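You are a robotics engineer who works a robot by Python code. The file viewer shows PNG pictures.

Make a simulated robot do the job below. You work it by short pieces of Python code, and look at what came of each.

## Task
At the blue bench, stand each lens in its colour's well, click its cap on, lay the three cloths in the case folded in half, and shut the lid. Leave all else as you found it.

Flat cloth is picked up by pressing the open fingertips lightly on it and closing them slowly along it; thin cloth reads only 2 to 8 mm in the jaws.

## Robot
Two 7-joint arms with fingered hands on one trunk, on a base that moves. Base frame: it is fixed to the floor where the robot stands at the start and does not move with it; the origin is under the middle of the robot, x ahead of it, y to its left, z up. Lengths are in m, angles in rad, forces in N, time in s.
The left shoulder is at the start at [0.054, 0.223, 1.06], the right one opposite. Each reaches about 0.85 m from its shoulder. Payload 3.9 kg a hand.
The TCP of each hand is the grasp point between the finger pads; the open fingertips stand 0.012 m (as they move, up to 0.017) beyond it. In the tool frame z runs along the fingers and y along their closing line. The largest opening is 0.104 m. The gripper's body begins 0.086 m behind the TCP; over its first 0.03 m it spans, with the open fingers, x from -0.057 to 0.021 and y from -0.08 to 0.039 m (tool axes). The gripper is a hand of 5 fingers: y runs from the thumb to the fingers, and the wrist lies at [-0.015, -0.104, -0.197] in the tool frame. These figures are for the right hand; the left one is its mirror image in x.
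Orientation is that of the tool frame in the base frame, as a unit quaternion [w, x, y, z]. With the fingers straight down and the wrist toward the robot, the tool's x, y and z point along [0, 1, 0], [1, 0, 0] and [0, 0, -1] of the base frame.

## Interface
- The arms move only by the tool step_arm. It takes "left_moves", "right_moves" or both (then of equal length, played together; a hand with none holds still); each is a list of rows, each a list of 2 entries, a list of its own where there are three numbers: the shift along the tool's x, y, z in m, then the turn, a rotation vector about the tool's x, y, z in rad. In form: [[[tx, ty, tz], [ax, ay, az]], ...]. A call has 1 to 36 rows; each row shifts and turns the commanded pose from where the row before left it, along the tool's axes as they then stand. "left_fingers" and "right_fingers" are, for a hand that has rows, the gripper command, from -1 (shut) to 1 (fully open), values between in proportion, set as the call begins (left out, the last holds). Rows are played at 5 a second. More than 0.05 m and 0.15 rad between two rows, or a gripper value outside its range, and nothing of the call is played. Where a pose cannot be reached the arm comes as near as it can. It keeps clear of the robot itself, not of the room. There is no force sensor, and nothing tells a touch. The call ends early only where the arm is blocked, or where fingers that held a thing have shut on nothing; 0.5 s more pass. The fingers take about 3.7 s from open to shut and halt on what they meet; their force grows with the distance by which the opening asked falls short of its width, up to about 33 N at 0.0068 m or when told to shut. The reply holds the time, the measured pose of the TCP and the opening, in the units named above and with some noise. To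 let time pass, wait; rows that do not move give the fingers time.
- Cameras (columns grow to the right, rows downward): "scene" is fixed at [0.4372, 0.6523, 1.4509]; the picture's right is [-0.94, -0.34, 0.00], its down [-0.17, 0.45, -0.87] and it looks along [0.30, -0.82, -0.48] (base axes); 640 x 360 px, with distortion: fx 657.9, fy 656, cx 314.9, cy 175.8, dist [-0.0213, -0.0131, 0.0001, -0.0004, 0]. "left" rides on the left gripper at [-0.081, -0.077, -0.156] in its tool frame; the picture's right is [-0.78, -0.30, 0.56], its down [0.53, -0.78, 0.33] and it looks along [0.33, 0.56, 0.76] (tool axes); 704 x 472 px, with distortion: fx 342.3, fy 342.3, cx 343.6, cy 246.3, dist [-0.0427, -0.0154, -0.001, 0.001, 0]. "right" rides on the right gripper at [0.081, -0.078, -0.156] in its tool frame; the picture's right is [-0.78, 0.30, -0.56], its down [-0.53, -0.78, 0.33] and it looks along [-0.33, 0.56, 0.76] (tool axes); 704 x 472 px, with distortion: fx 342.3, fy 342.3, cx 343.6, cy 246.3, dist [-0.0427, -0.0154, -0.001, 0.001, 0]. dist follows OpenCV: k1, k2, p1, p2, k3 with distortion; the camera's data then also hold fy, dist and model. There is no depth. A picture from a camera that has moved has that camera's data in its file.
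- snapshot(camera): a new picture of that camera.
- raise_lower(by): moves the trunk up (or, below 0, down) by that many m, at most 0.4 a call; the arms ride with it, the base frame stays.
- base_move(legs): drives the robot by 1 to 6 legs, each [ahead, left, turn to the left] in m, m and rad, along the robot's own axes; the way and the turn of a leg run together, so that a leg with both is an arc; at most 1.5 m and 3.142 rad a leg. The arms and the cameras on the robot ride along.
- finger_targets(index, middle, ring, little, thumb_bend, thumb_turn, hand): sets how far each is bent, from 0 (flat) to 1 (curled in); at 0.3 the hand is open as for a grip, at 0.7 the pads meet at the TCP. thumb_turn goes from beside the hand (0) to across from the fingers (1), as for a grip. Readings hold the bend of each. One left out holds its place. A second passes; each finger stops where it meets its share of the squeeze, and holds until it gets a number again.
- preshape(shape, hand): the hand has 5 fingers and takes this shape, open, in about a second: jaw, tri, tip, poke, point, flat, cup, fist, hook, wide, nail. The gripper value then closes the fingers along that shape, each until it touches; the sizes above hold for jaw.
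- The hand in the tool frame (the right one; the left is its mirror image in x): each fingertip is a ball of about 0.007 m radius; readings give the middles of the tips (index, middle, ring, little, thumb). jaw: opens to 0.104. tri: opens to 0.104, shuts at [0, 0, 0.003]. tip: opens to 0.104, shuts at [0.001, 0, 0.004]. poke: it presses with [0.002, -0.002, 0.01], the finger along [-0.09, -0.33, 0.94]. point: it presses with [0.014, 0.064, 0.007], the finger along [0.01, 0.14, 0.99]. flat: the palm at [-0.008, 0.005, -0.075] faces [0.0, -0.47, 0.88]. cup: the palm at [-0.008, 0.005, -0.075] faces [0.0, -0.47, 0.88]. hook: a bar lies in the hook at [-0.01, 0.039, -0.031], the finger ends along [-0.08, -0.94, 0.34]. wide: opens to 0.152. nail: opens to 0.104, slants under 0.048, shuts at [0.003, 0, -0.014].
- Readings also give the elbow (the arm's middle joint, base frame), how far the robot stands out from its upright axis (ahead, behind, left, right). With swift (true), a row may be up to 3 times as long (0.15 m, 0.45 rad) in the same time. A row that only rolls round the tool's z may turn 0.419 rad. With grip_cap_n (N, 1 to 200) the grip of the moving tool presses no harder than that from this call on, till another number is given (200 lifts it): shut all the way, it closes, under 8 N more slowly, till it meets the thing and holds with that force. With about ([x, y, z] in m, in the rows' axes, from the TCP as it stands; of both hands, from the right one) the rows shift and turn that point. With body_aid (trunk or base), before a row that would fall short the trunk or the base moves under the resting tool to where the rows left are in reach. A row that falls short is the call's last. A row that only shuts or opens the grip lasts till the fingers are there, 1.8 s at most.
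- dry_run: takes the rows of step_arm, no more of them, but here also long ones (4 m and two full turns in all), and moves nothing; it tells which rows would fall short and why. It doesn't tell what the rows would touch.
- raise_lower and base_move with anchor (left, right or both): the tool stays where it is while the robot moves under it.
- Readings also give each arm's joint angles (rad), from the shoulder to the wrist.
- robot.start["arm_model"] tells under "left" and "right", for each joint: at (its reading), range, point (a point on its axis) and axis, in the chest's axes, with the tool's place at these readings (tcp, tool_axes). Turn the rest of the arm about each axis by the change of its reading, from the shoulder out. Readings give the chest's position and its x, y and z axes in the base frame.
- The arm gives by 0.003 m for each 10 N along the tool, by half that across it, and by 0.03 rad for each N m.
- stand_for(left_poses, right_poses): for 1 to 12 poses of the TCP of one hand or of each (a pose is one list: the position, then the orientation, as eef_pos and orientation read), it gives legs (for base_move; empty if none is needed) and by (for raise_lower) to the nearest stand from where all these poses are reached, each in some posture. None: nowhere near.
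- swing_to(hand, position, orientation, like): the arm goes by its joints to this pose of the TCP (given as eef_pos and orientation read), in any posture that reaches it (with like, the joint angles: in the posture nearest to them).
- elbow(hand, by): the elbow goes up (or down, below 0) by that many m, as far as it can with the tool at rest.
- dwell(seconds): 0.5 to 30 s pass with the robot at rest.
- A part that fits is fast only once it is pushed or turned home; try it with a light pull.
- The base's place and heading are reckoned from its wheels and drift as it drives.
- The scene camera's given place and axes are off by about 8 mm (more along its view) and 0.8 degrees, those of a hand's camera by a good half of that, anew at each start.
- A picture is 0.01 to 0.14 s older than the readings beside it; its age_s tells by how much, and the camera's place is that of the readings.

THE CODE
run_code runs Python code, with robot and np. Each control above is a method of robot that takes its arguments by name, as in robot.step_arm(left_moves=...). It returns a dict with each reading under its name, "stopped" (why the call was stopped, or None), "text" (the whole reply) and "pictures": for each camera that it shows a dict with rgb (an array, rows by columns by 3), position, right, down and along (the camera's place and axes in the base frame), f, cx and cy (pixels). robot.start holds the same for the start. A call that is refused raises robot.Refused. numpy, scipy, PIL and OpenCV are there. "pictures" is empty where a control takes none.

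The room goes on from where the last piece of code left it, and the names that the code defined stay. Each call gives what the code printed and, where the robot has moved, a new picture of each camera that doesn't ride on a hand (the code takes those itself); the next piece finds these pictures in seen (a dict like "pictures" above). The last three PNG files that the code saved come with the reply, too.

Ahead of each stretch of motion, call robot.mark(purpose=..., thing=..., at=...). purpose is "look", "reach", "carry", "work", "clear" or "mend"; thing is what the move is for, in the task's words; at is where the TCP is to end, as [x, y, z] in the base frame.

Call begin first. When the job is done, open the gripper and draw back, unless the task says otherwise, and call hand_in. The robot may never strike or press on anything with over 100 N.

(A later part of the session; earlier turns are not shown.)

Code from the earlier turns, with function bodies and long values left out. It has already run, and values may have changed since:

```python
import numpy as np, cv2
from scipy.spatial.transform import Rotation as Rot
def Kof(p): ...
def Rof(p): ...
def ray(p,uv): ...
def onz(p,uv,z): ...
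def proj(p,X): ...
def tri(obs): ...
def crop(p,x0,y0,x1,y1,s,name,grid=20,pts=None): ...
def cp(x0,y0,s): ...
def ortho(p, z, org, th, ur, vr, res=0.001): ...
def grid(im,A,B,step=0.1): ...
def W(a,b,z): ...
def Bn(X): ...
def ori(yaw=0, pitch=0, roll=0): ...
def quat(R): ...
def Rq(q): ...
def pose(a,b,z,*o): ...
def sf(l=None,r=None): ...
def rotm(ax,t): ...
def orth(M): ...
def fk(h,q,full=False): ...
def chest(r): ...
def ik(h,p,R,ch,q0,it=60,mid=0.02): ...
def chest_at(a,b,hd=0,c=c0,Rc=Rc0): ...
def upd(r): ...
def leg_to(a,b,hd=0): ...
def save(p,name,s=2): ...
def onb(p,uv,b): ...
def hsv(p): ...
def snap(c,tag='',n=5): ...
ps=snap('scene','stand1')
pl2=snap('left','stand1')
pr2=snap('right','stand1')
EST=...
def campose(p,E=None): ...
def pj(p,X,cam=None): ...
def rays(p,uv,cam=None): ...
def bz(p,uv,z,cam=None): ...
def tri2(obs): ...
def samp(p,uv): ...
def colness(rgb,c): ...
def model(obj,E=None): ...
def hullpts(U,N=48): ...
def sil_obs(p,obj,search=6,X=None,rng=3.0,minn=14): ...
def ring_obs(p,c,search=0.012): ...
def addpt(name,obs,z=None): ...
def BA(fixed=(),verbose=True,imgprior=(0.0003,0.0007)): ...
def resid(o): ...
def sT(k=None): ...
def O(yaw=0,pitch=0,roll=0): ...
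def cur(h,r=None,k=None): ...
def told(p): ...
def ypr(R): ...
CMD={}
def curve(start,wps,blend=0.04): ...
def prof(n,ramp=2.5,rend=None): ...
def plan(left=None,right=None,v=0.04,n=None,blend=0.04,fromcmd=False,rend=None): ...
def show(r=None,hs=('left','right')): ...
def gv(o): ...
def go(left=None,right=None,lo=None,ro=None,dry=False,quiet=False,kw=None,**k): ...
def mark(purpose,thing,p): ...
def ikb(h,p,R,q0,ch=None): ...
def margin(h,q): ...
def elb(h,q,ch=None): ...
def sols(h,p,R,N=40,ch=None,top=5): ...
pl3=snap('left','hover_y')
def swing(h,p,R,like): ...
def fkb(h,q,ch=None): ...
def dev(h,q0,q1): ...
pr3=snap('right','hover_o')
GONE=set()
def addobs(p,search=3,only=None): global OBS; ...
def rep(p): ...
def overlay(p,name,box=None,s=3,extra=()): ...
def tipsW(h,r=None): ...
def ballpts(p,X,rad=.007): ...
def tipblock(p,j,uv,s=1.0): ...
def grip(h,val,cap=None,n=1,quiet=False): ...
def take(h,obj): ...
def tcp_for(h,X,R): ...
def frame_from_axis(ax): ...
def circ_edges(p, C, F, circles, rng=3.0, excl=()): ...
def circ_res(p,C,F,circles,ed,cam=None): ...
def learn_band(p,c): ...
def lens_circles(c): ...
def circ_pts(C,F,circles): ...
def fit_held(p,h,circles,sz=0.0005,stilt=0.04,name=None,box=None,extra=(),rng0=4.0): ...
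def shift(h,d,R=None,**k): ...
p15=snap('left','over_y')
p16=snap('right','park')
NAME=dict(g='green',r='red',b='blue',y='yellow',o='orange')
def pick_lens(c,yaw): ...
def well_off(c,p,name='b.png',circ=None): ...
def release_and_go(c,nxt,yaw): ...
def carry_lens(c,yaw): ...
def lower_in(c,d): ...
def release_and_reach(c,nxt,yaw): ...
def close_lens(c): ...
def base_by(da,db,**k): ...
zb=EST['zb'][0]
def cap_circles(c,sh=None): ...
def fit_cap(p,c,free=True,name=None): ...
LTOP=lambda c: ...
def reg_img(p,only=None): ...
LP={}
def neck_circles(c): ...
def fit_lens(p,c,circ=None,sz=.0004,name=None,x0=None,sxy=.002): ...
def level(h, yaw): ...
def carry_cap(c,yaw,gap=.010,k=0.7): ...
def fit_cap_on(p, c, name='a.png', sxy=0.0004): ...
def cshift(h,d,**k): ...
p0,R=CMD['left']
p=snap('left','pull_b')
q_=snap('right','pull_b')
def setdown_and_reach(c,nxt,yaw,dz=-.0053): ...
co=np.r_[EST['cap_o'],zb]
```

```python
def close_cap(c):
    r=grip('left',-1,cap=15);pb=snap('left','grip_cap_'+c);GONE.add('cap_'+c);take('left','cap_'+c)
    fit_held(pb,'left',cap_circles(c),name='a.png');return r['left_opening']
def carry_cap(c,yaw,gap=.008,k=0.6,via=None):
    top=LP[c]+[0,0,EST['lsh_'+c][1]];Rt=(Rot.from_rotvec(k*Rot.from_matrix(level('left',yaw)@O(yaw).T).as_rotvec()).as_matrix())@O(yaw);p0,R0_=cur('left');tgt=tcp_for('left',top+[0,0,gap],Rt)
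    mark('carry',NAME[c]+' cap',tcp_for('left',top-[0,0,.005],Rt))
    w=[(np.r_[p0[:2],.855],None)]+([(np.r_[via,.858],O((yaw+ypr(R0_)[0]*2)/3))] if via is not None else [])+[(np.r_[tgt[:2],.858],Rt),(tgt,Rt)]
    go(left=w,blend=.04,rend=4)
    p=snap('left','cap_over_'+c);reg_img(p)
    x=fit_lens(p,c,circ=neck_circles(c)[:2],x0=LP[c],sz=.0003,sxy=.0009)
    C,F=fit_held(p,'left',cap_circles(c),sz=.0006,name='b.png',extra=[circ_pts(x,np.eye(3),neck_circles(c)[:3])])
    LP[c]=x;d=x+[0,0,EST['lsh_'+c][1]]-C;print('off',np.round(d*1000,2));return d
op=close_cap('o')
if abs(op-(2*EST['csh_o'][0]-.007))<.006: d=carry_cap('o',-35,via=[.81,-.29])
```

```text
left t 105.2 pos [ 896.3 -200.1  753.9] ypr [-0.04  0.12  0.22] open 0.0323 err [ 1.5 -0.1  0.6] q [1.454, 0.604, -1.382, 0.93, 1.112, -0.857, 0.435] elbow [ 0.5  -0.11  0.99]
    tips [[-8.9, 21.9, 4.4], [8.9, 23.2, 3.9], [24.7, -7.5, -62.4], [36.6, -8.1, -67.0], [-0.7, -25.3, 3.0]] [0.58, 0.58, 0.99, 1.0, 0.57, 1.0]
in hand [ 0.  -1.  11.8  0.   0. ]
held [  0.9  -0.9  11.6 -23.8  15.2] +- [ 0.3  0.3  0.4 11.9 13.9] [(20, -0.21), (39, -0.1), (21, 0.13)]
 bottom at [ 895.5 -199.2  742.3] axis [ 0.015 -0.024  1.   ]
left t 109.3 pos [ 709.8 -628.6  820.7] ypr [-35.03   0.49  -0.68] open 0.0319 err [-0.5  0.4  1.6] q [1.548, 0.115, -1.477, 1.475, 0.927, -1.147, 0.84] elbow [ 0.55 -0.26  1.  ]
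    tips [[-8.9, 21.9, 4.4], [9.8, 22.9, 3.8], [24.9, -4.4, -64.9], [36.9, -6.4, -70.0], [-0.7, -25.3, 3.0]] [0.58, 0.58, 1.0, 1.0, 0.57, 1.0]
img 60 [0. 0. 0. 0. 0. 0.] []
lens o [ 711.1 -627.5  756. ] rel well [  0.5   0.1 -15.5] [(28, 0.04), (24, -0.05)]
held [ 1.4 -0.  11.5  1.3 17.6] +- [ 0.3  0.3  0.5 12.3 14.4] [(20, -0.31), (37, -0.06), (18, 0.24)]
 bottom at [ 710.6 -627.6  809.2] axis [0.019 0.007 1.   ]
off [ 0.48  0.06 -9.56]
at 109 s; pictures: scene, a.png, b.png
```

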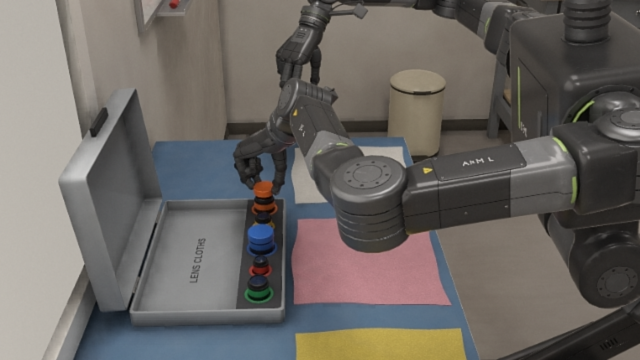

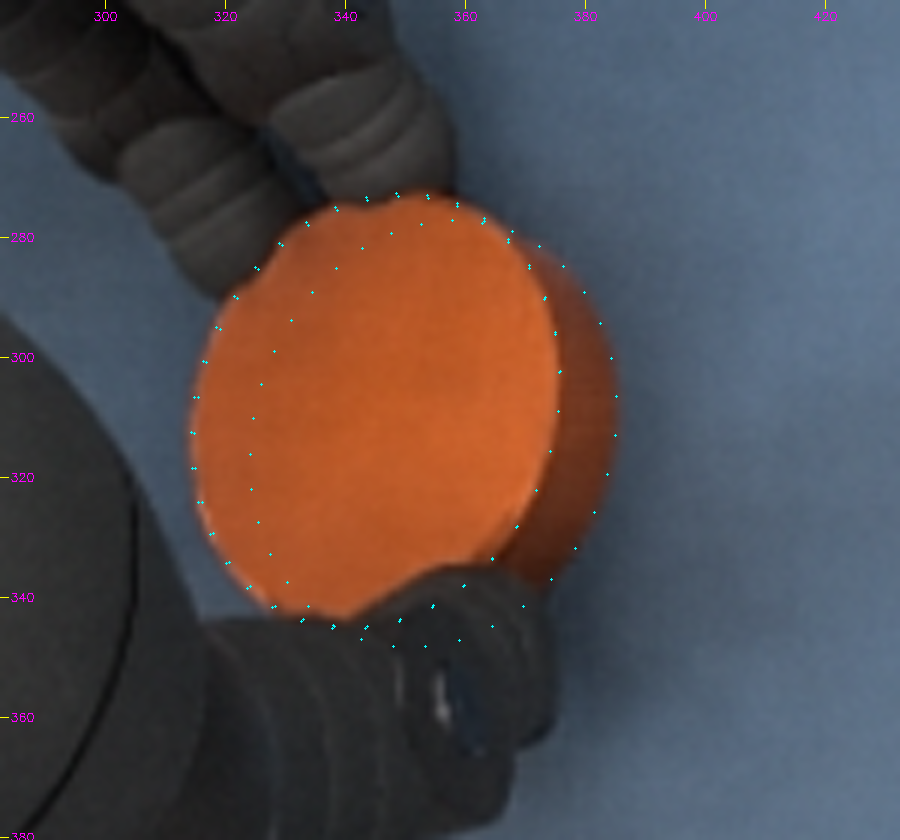

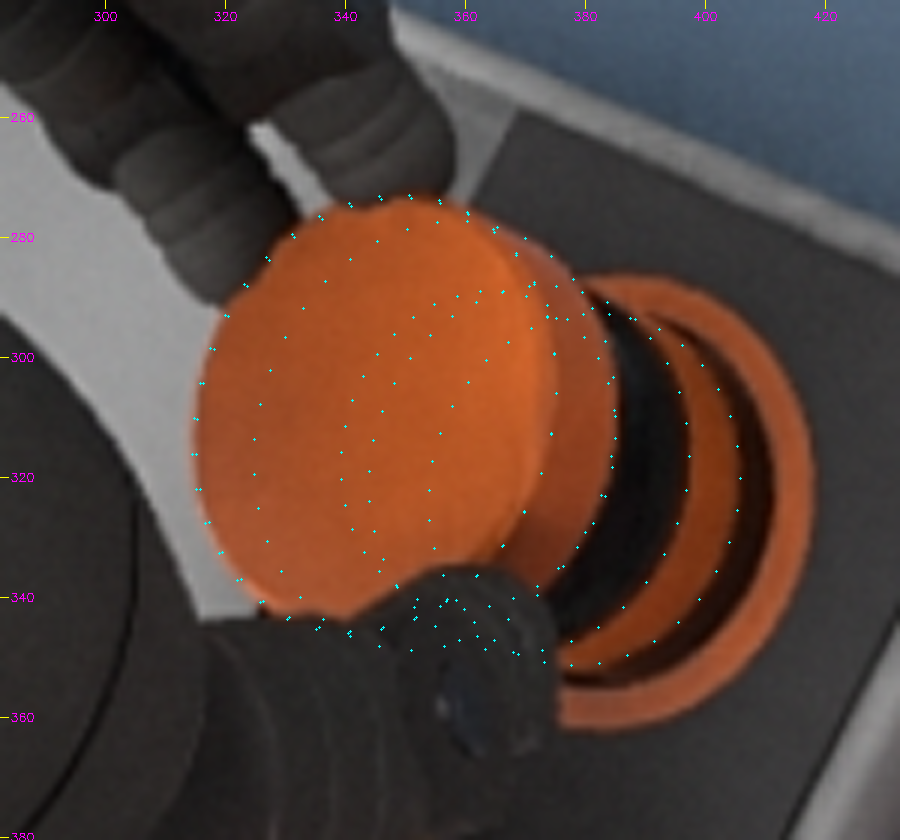

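```python
def press_cap(c,d,depth=.016):
    p0,R=cur('left');mark('work',NAME[c]+' cap',p0+[d[0],d[1],d[2]-.0053])
    go(left=[(p0+[d[0],d[1],d[2]+.002],R),(p0+[d[0],d[1],d[2]-.007],R)],v=0.005,blend=.001)
    p=snap('left','set_'+c,n=3);x=fit_cap_on(p,c)
    rel=x[2]-LP[c][2]-EST['lsh_'+c][1]
    if rel>-.0028 or np.linalg.norm(x[3:])>.07: print('not seated');return False
    r=go(left=[(p0+[d[0],d[1],d[2]-depth],R)],fromcmd=True,n=4,lo=0.0,kw=dict(grip_cap_n=28))
    p=snap('left','press_'+c);x=fit_cap_on(p,c)
    give=cur('left')[0][2]-CMD['left'][0][2]
    cshift('left',[0,0,give+.0015+.0045],n=4)
    p=snap('left','pull_'+c);x2=fit_cap_on(p,c,name=None);crop(p,290,240,430,380,6,'b.png')
    up=x2[2]-x[2];xl=fit_lens(p,c,circ=neck_circles(c)[:1],x0=LP[c]+[x2[0]-x[0],x2[1]-x[1],up],sz=.003,sxy=.0003)
    print('cap rose',round(up*1000,1),'lens rose',round((xl[2]-LP[c][2])*1000,1));PULL[0]=up
    q_=snap('right','pull_'+c);crop(q_,230,0,340,130,8,'c.png');return True
PULL=[0]
press_cap('o',d)
```

```text
left t 110.9 pos [ 710.1 -629.   805.9] ypr [-35.03   0.58  -0.75] open 0.0315 err [-0.2 -0.5  1.8] q [1.522, 0.113, -1.489, 1.466, 0.899, -1.126, 0.843] elbow [ 0.55 -0.26  1.  ]
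    tips [[-8.9, 21.9, 4.4], [8.3, 23.2, 2.7], [24.6, -4.1, -65.0], [36.9, -6.4, -70.0], [-0.7, -25.3, 3.0]] [0.59, 0.58, 1.0, 1.0, 0.57, 1.0]
cap rel lens top [ 0.2 -0.1 -5.7] tilt [-0.004 -0.024] in hand [ 2.   0.1 11.9] was [ 1.4 -0.  11.5]
left t 112.0 pos [ 710.4 -629.5  803.3] ypr [-35.03   0.92  -0.87] open 0.0289 err [ 0.1 -1.   8.2] q [1.513, 0.11, -1.491, 1.457, 0.89, -1.117, 0.841] elbow [ 0.55 -0.26  0.99]
    tips [[-9.0, 21.7, 4.0], [8.5, 21.7, 3.2], [24.6, -4.1, -65.0], [36.9, -6.4, -70.0], [-0.7, -25.3, 3.0]] [0.6, 0.59, 1.0, 1.0, 0.57, 1.0]
cap rel lens top [ 0.1  0.1 -6.1] tilt [ 0.   -0.02] in hand [ 2.3 -0.8  9.8] was [ 1.4 -0.  11.5]
left t 113.3 pos [ 710.3 -629.1  809.6] ypr [-35.03   0.49  -0.68] open 0.0281 err [-0.  -0.6  0.3] q [1.541, 0.113, -1.499, 1.468, 0.915, -1.124, 0.85] elbow [ 0.55 -0.26  1.  ]
    tips [[-9.0, 21.7, 4.0], [8.5, 21.7, 3.2], [24.6, -4.1, -65.0], [36.9, -6.4, -70.0], [-0.7, -25.3, 3.0]] [0.6, 0.59, 1.0, 1.0, 0.57, 1.0]
cap rel lens top [ 0.1  0.4 -1.5] tilt [ 0.005 -0.004] in hand [ 2.2 -0.5 11.5] was [ 1.4 -0.  11.5]
lens o [ 711.1 -627.4  759.7] rel well [  0.5   0.2 -11.9] [(23, -0.05)]
cap rose 4.6 lens rose 3.6
at 113 s; pictures: scene, a.png, b.png, c.png
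```

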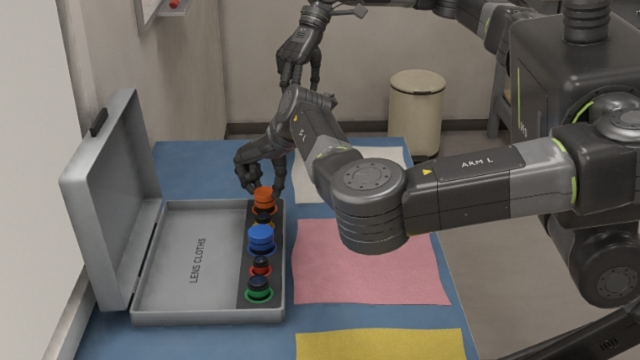

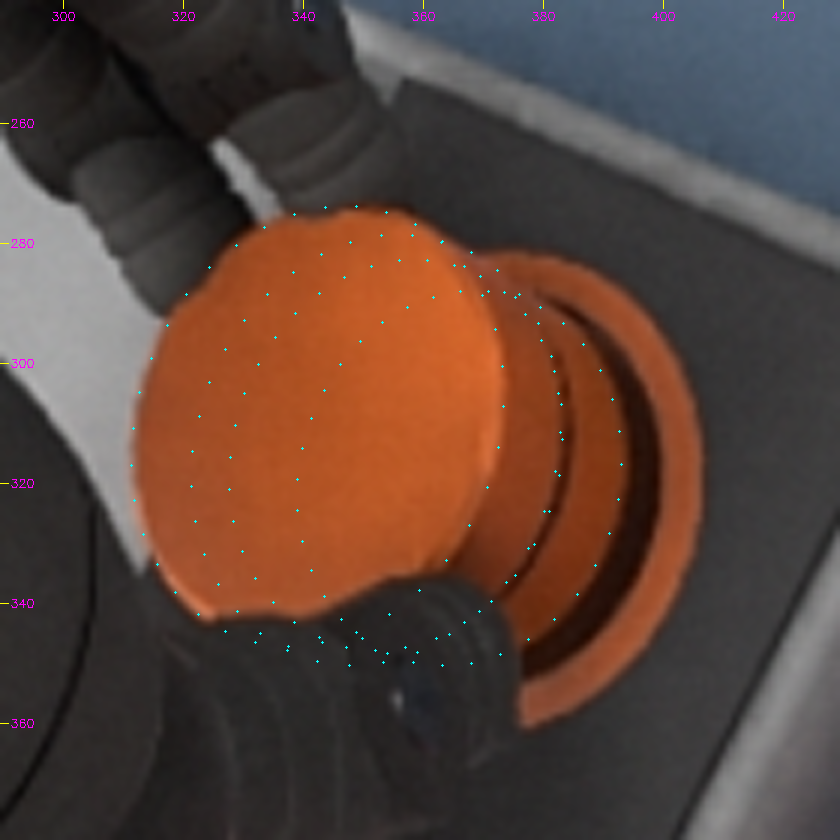

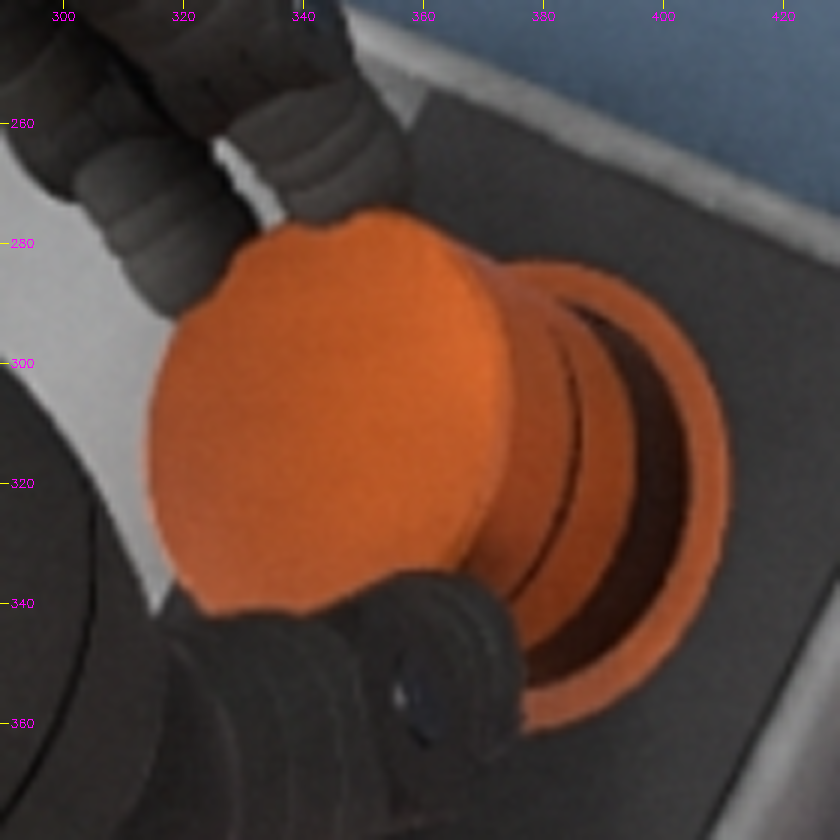

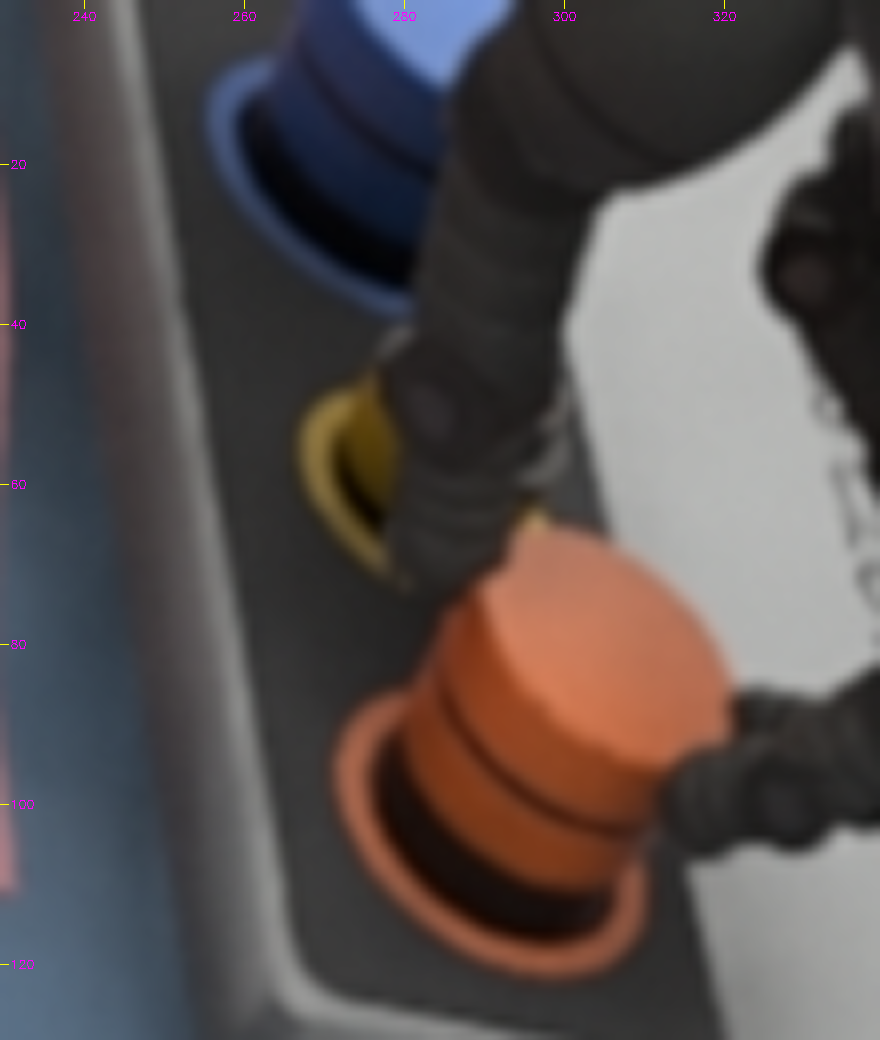

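```python
def fetch(c,nxt,yaw,yaw2,via=None):
    setdown_and_reach(c,nxt,yaw,dz=-(PULL[0]-.0003))
    pos,R=cur('left');e=R.T@(np.r_[EST['cap_'+nxt],EST['zb'][0]]-pos)
    if np.linalg.norm(e[:2])>.003 or e[2]>.0125:
        cb=np.r_[EST['cap_'+nxt],EST['zb'][0]+.0112];go(left=[(cb,R)],n=2)
    op=close_cap(nxt)
    if abs(op-(2*EST['csh_'+nxt][0]-.0085))<.005: return carry_cap(nxt,yaw2,via=via)
    print('odd opening',op)
d=fetch('o','y',10,-25)
```

```text
cap rel lens top [-0.   0.7 -5.9] tilt [-0.006  0.003] in hand [ 2.3 -0.4 12.2] was [ 1.4 -0.  11.5]
left t 120.9 pos [687.5 -82.9 752.1] ypr [ 9.95  0.01 -0.26] open 0.0456 err [ 0.5  0.3 -1.2] q [1.325, 1.34, -1.461, 1.82, 0.894, -0.862, 0.929] elbow [0.32 0.04 1.03]
    tips [[-9.1, 31.3, 4.2], [9.1, 30.6, 3.9], [25.3, -7.8, -54.4], [37.1, -9.0, -60.8], [0.4, -30.8, 3.3]] [0.52, 0.53, 0.95, 0.96, 0.53, 1.0]
cap y [686.3 -83.2  16.3  10. ] was [687.  -83.2  16.3  10. ] 93
tips over bench [5.9 6.1 6.7]
cap in tool [ 0.  -1.2 10. ]
left t 122.9 pos [686.9 -83.2 751.9] ypr [ 9.95 -0.14 -0.21] open 0.0232 err [-0.1 -0.1 -1.4] q [1.325, 1.342, -1.461, 1.824, 0.894, -0.864, 0.93] elbow [0.32 0.04 1.03]
    tips [[-9.1, 16.7, 4.1], [9.0, 16.9, 4.3], [24.0, -8.1, -61.9], [35.8, -8.3, -67.1], [-0.4, -22.1, 3.0]] [0.63, 0.63, 0.99, 1.0, 0.59, 1.0]
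in hand [ 0.2 -0.6  9.8  0.   0. ]
held [ 0.1 -3.   9.8 -7.9 26.8] +- [ 0.3  0.3  0.4 14.  16.8] [(19, -0.12), (39, -0.01), (18, 0.03)]
 bottom at [683.9 -83.7 742.1] axis [ 0.028 -0.003  1.   ]
left t 127.1 pos [ 713.  -566.8  813.1] ypr [-25.11   1.06  -0.21] open 0.0232 err [ 0.8 -0.5 -0.8] q [1.522, 0.26, -1.48, 1.635, 0.827, -1.234, 1.018] elbow [ 0.54 -0.21  1.  ]
    tips [[-9.3, 16.7, 4.1], [9.0, 16.9, 4.3], [25.3, -5.5, -65.4], [37.0, -4.7, -69.9], [-0.4, -22.1, 3.0]] [0.62, 0.62, 1.0, 1.0, 0.59, 1.0]
img 68 [0. 0. 0. 0. 0. 0.] []
lens y [ 710.1 -564.8  755.4] rel well [  0.2   0.9 -16.1] [(30, -0.07), (26, 0.07)]
held [ 0.1 -2.2  9.6 16.6 34.8] +- [ 0.3  0.3  0.5 13.8 17. ] [(19, -0.28), (38, -0.01), (19, 0.15)]
 bottom at [ 711.2 -565.9  803.4] axis [0.019 0.009 1.   ]
off [-1.13  1.12 -7.3 ]
at 127 s; pictures: scene, c.png, a.png, b.png
```

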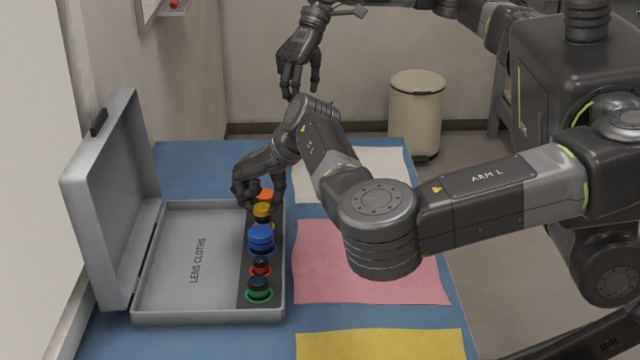

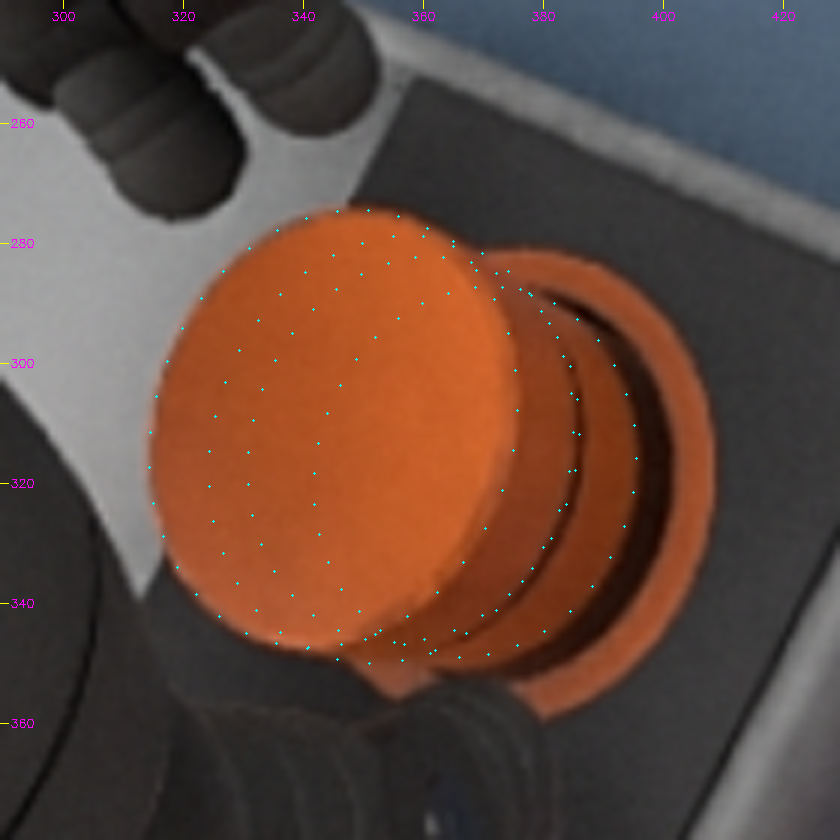

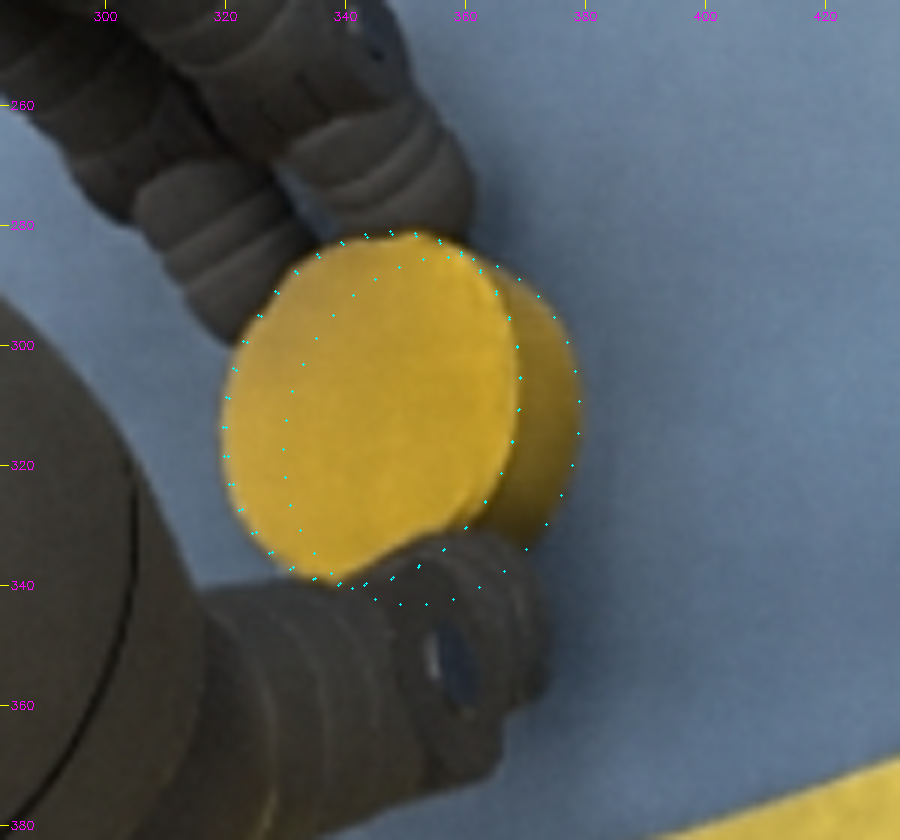

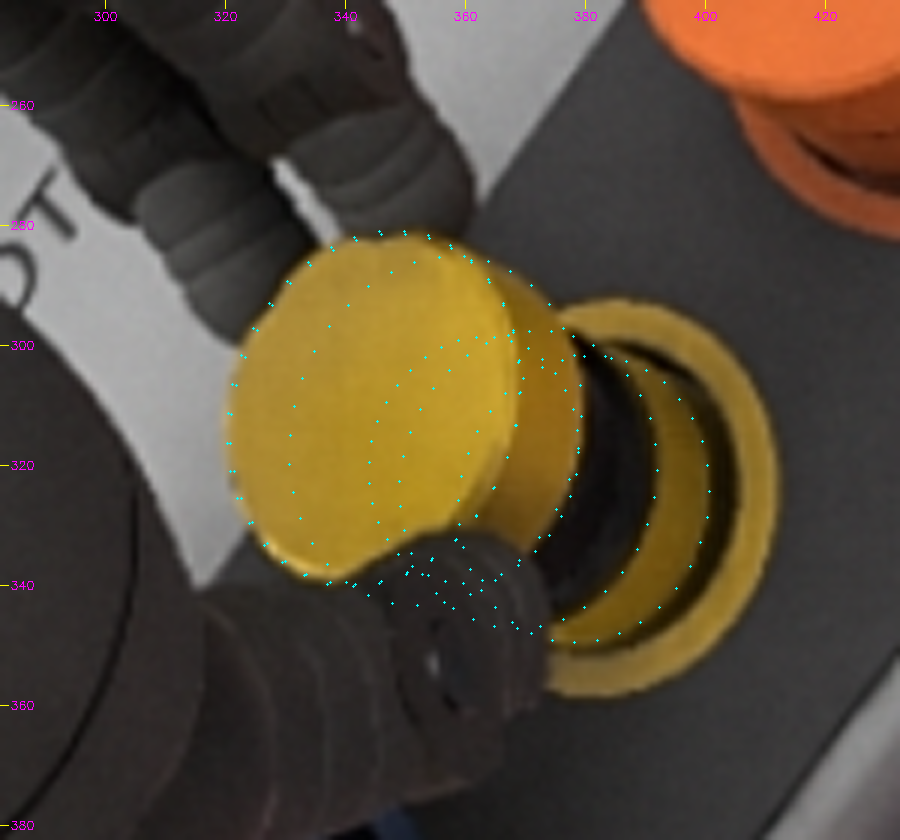

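```python
press_cap('y',d)
```

```text
left t 128.2 pos [ 711.4 -565.8  801.5] ypr [-25.19   1.14  -0.29] open 0.0224 err [-0.4 -0.1  2.7] q [1.511, 0.265, -1.506, 1.635, 0.81, -1.208, 1.035] elbow [ 0.54 -0.21  1.  ]
    tips [[-9.6, 16.4, 3.8], [9.0, 16.9, 4.3], [24.8, -4.9, -66.0], [37.5, -6.1, -70.2], [1.7, -22.5, 3.0]] [0.63, 0.62, 1.0, 1.0, 0.59, 1.0]
cap rel lens top [ 0.   0.3 -4. ] tilt [ 0.004 -0.005] in hand [ 0.7 -2.   9.3] was [ 0.1 -2.2  9.6]
left t 129.1 pos [ 711.6 -566.1  798.2] ypr [-25.11   1.39  -0.36] open 0.0201 err [-0.2 -0.4  8.4] q [1.503, 0.265, -1.508, 1.632, 0.798, -1.199, 1.037] elbow [ 0.54 -0.21  0.99]
    tips [[-10.1, 14.6, 3.3], [9.7, 16.9, 3.2], [24.8, -4.9, -66.0], [37.5, -6.1, -70.2], [2.3, -21.8, 2.9]] [0.64, 0.63, 1.0, 1.0, 0.59, 1.0]
cap rel lens top [ 0.1  0.2 -4.9] tilt [ 0.003 -0.011] in hand [ 0.7 -2.1  6.9] was [ 0.1 -2.2  9.6]
left t 130.3 pos [ 711.4 -565.4  804.2] ypr [-25.11   1.06  -0.21] open 0.0194 err [-0.4  0.4  0. ] q [1.513, 0.265, -1.497, 1.639, 0.813, -1.218, 1.03] elbow [ 0.54 -0.21  1.  ]
    tips [[-10.3, 14.7, 4.0], [9.5, 17.2, 3.3], [24.8, -4.9, -66.0], [37.5, -6.1, -70.2], [-0.4, -21.0, 2.6]] [0.64, 0.63, 1.0, 1.0, 0.59, 1.0]
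cap rel lens top [ 0.   0.4 -0.1] tilt [ 0.023 -0.001] in hand [ 0.3 -1.7  8.2] was [ 0.1 -2.2  9.6]
lens y [ 710.  -564.6  760.7] rel well [  0.1   1.2 -10.8] [(24, 0.03)]
cap rose 4.8 lens rose 5.3
at 130 s; pictures: scene, a.png, b.png, c.png
```

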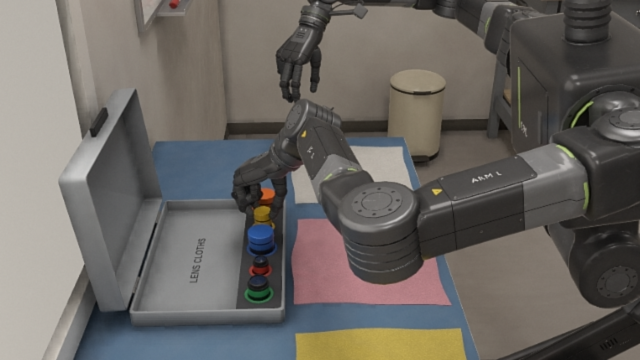

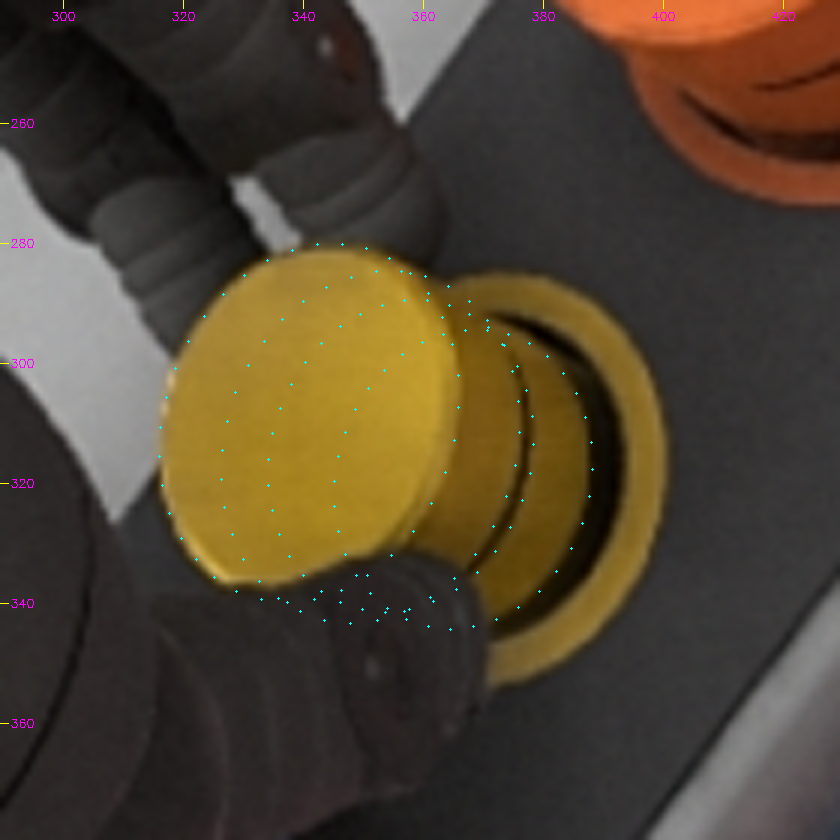

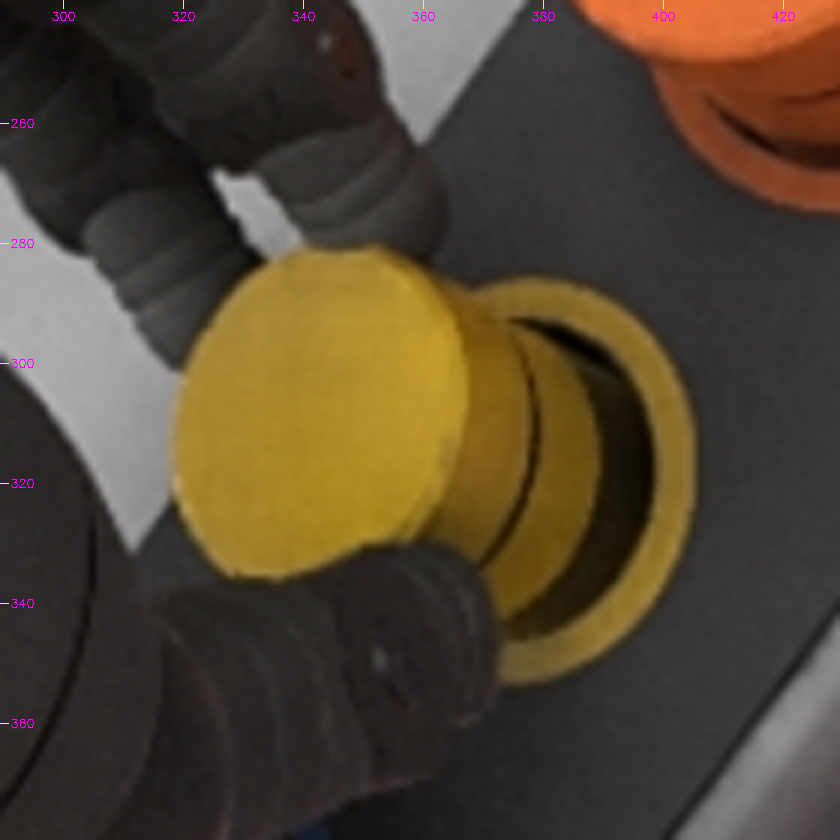

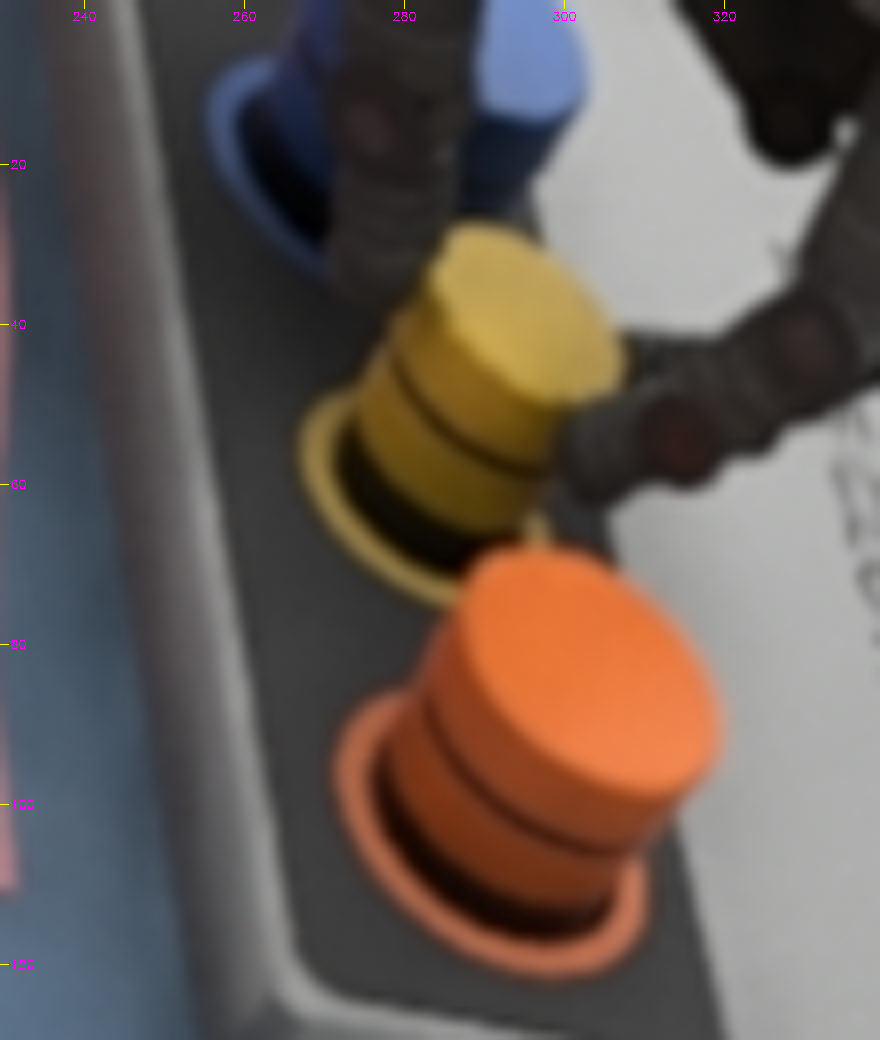

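```python
h2=lambda x,y:((x+.5)/2-.5,(y+.5)/2-.5)
print('bin far',tri2([(pl3,h2(645,198)),(p15,h2(547,93))]))
print('bin near',tri2([(pl3,h2(688,366)),(p15,h2(573,272))]))
print('lid top left rim',tri2([(pl2,h2(522,50)),(pr3,h2(1137,47)),(ps,h2(166,368))]))
print('lid top right rim',tri2([(pr2,h2(818,22)),(pr3,h2(1383,484)),(p16,h2(1263,187)),(ps,h2(272,180))]))
print('lid top left back',tri2([(pl2,h2(514,40)),(ps,h2(120,362))]))
print('tab',tri2([(pr3,h2(1268,193)),(ps,h2(188,275))]),tri2([(pr3,h2(1326,298)),(ps,h2(214,217))]))
crop(pr3,540,10,704,260,4,'a.png');crop(ps,50,80,180,330,4,'b.png')
```

```text
bin far (array([0.94125076, 0.00947292, 0.78792736]), [[0.5, -0.6], [-0.6, 0.7]])
bin near (array([0.78881175, 0.00608974, 0.78239662]), [[0.0, -0.0], [-0.0, 0.0]])
lid top left rim (array([ 0.9327555 , -0.33808877,  1.00149951]), [[-0.5, 2.1], [-2.3, 1.8], [-0.9, -3.4]])
lid top right rim (array([ 0.93044963, -0.65984044,  1.00521144]), [[-0.9, 1.1], [-0.9, -0.2], [-0.2, -0.1], [-0.4, -1.4]])
lid top left back (array([ 0.96187716, -0.33691261,  1.00085743]), [[-0.4, -0.8], [0.3, 0.7]])
tab (array([ 0.94845272, -0.4592458 ,  1.01557113]), [[-6.9, 1.1], [-0.7, -5.1]]) (array([ 0.94751698, -0.53841993,  1.02121949]), [[-1.1, 0.1], [-0.1, -0.7]])
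at 130 s; pictures: a.png, b.png
```

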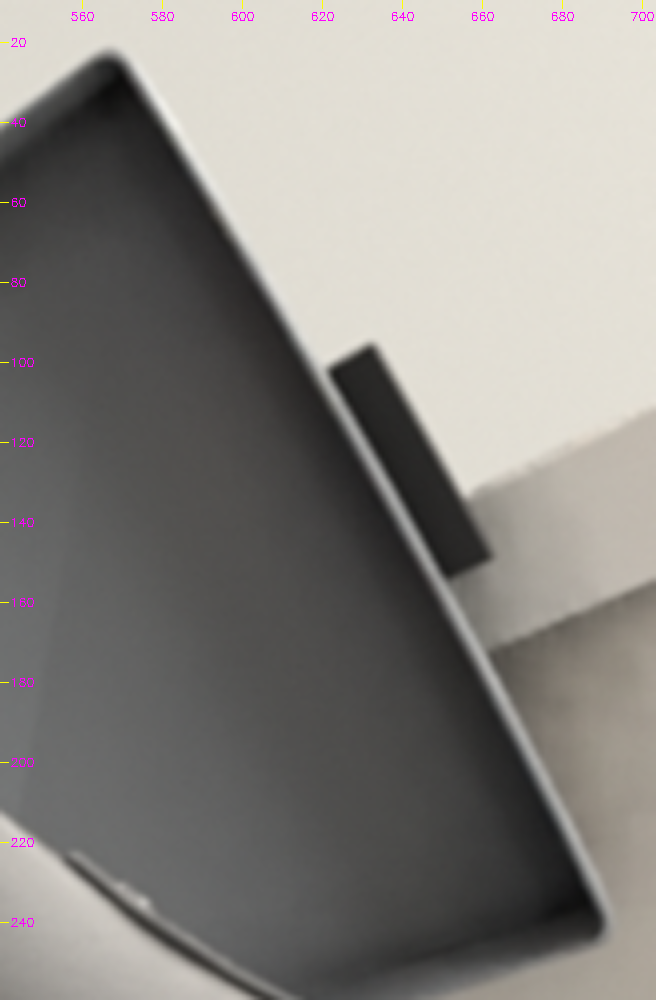

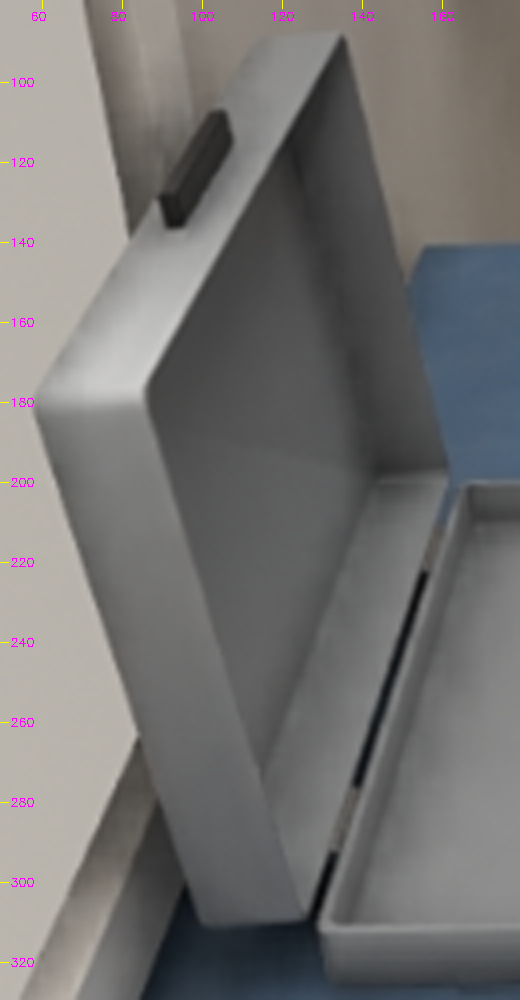

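```python
d=fetch('y','g',0,-10)
```

```text
cap rel lens top [-0.1  0.7 -5.4] tilt [-0.002 -0.005] in hand [ 0.4 -1.7  8.8] was [ 0.1 -2.2  9.6]
left t 137.2 pos [ 848.6 -103.2  752.3] ypr [ 0.22 -0.28 -0.19] open 0.049 err [-1.7  0.8 -1. ] q [1.407, 0.857, -1.365, 1.073, 1.23, -0.817, 0.302] elbow [ 0.45 -0.04  0.99]
    tips [[-8.6, 31.9, 4.1], [8.8, 31.7, 4.5], [24.5, -7.0, -56.3], [37.9, -8.6, -62.0], [-0.1, -32.7, 3.0]] [0.51, 0.51, 0.95, 0.97, 0.5, 1.0]
cap g [ 850.5 -103.4   18.2   10. ] was [ 850.3 -104.    18.2   10. ] 97
tips over bench [6.  5.5 7.4]
cap in tool [-0.3  1.9 10.2]
left t 139.0 pos [ 849.5 -103.4  752. ] ypr [ 0.22 -0.22 -0.29] open 0.03 err [-0.8  0.6 -1.3] q [1.407, 0.853, -1.365, 1.07, 1.23, -0.815, 0.3] elbow [ 0.45 -0.04  0.99]
    tips [[-8.5, 20.4, 4.3], [8.3, 21.4, 4.4], [24.0, -7.6, -60.1], [35.6, -7.1, -65.8], [-0.1, -22.2, 3.2]] [0.59, 0.6, 0.98, 0.99, 0.58, 1.0]
in hand [0.  1.  9.9 0.  0. ]
held [ -0.6  -1.    9.9 -11.7   4.2] +- [ 0.3  0.3  0.4 12.5 14.7] [(20, -0.04), (39, -0.01), (20, 0.06)]
 bottom at [ 848.4 -104.1  742.1] axis [ 0.004 -0.012  1.   ]
left t 142.5 pos [ 708.6 -376.9  815.3] ypr [-10.19  -0.05  -0.48] open 0.0285 err [-0.6 -0.7 -0.8] q [1.494, 0.749, -1.438, 1.934, 0.848, -1.267, 1.086] elbow [ 0.48 -0.07  1.01]
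    tips [[-9.6, 21.5, 3.8], [8.9, 18.8, 3.4], [24.9, -3.6, -66.4], [36.5, -4.7, -70.5], [-0.1, -22.2, 3.2]] [0.59, 0.6, 1.0, 1.0, 0.58, 1.0]
img 76 [0. 0. 0. 0. 0. 0.] []
lens g [ 707.6 -376.3  755.5] rel well [  0.1   0.6 -16. ] [(28, -0.24), (25, 0.17)]
held [ -0.8  -1.    9.9 -16.2  14.8] +- [ 0.3  0.3  0.5 14.2 16.4] [(19, -0.33), (39, 0.01), (14, 0.1)]
 bottom at [ 707.5 -377.5  805.4] axis [ 0.009 -0.015  1.   ]
off [ 0.17  1.25 -7.22]
at 142 s; pictures: scene, c.png, a.png, b.png
```

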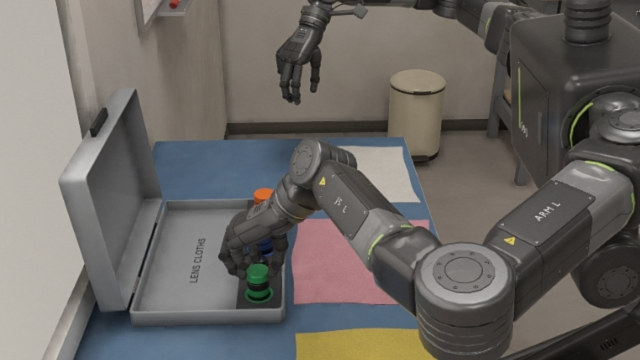

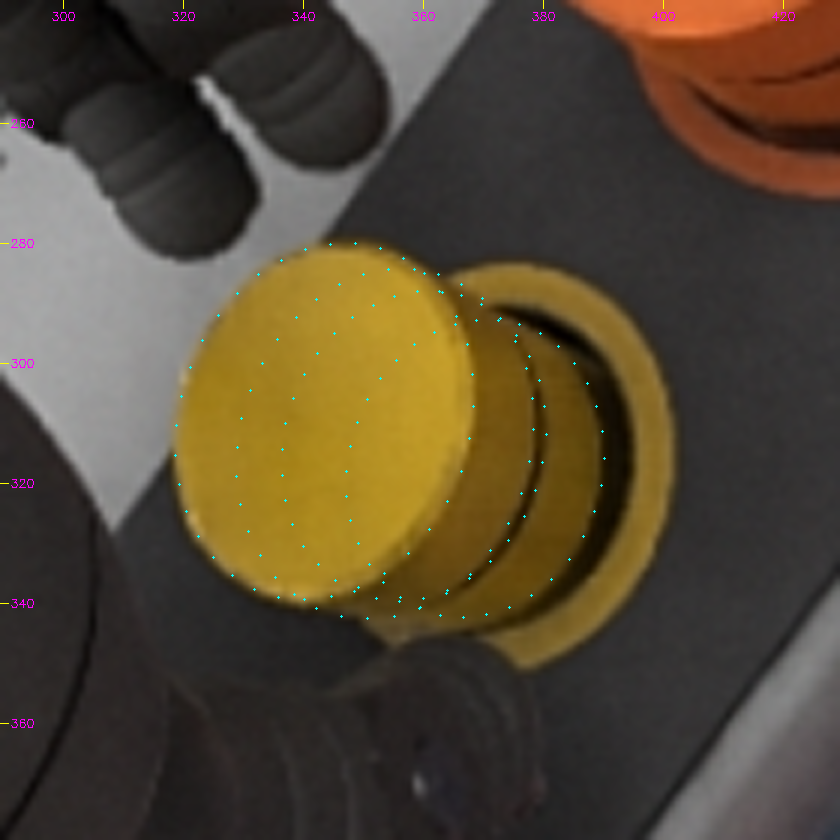

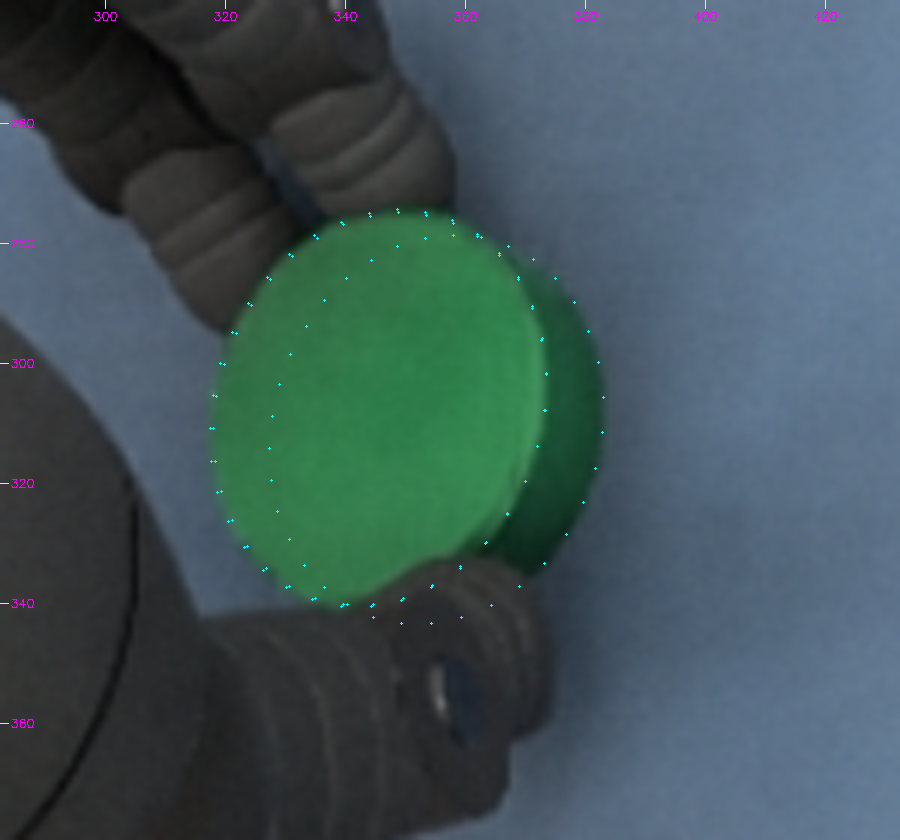

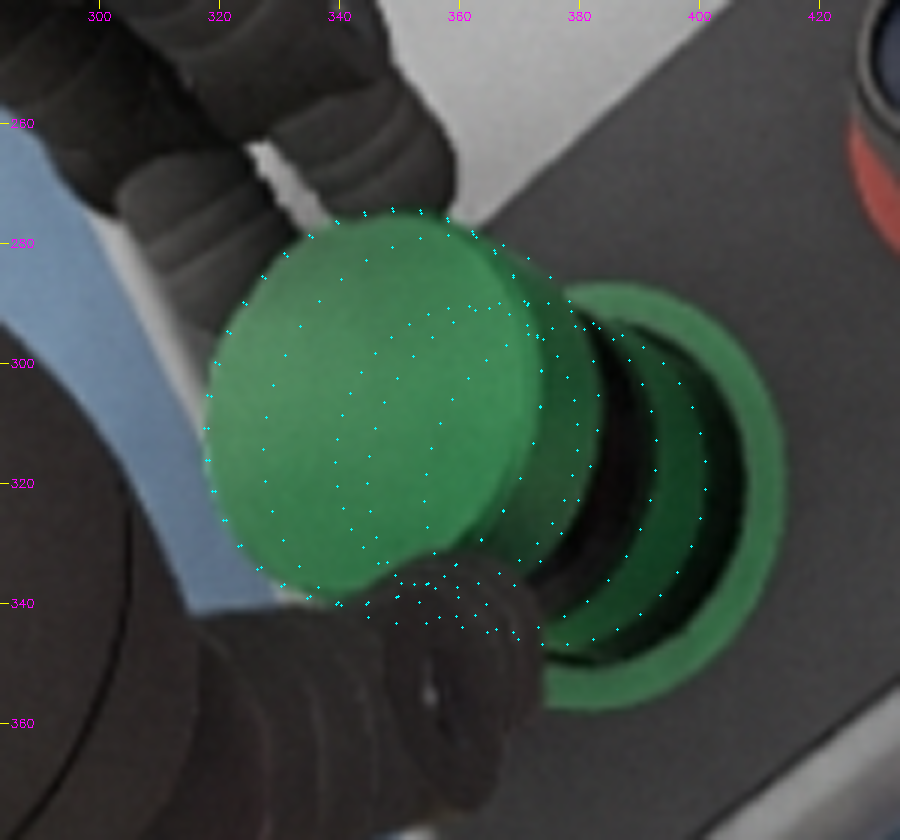

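```python
press_cap('g',d)
```

```text
left t 143.9 pos [ 708.9 -375.8  803.5] ypr [-10.19   0.1   -0.66] open 0.0289 err [ 0.1 -0.2  2.4] q [1.468, 0.75, -1.445, 1.929, 0.819, -1.244, 1.089] elbow [ 0.47 -0.07  1.  ]
    tips [[-8.7, 20.4, 3.5], [8.0, 20.9, 4.3], [24.9, -3.6, -66.4], [36.5, -4.7, -70.5], [-0.1, -23.0, 3.0]] [0.6, 0.6, 1.0, 1.0, 0.58, 1.0]
cap rel lens top [ 0.2 -0.1 -3.9] tilt [ 0.004 -0.012] in hand [-0.7 -1.   9.2] was [-0.8 -1.   9.9]
left t 144.9 pos [ 709.4 -376.1  799.5] ypr [-10.19   0.44  -0.53] open 0.0251 err [ 0.6 -0.5  7.4] q [1.457, 0.747, -1.447, 1.922, 0.805, -1.237, 1.093] elbow [ 0.47 -0.07  1.  ]
    tips [[-9.4, 19.4, 2.3], [8.8, 19.4, 2.7], [25.5, -4.9, -64.4], [36.5, -4.7, -70.5], [1.5, -22.8, 2.6]] [0.62, 0.61, 1.0, 1.0, 0.58, 1.0]
cap rel lens top [ 0.3 -0.3 -4.8] tilt [ 0.007 -0.011] in hand [-0.7 -1.4  6.1] was [-0.8 -1.   9.9]
left t 146.1 pos [ 708.1 -375.8  805.8] ypr [-10.19  -0.05  -0.48] open 0.0239 err [-0.7 -0.2  0.3] q [1.487, 0.752, -1.459, 1.93, 0.831, -1.244, 1.096] elbow [ 0.47 -0.07  1.  ]
    tips [[-9.4, 19.4, 2.3], [8.8, 19.4, 2.7], [25.5, -4.9, -64.4], [36.5, -4.7, -70.5], [-0.1, -21.3, 3.5]] [0.61, 0.61, 1.0, 1.0, 0.58, 1.0]
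cap rel lens top [ 0.2 -0.4 -1. ] tilt [ 0.007 -0.009] in hand [-0.8 -0.1  8.6] was [-0.8 -1.   9.9]
lens g [ 707.7 -376.6  758.4] rel well [  0.2   0.3 -13.2] [(24, -0.06)]
cap rose 3.7 lens rose 2.9
at 146 s; pictures: scene, a.png, b.png, c.png
```

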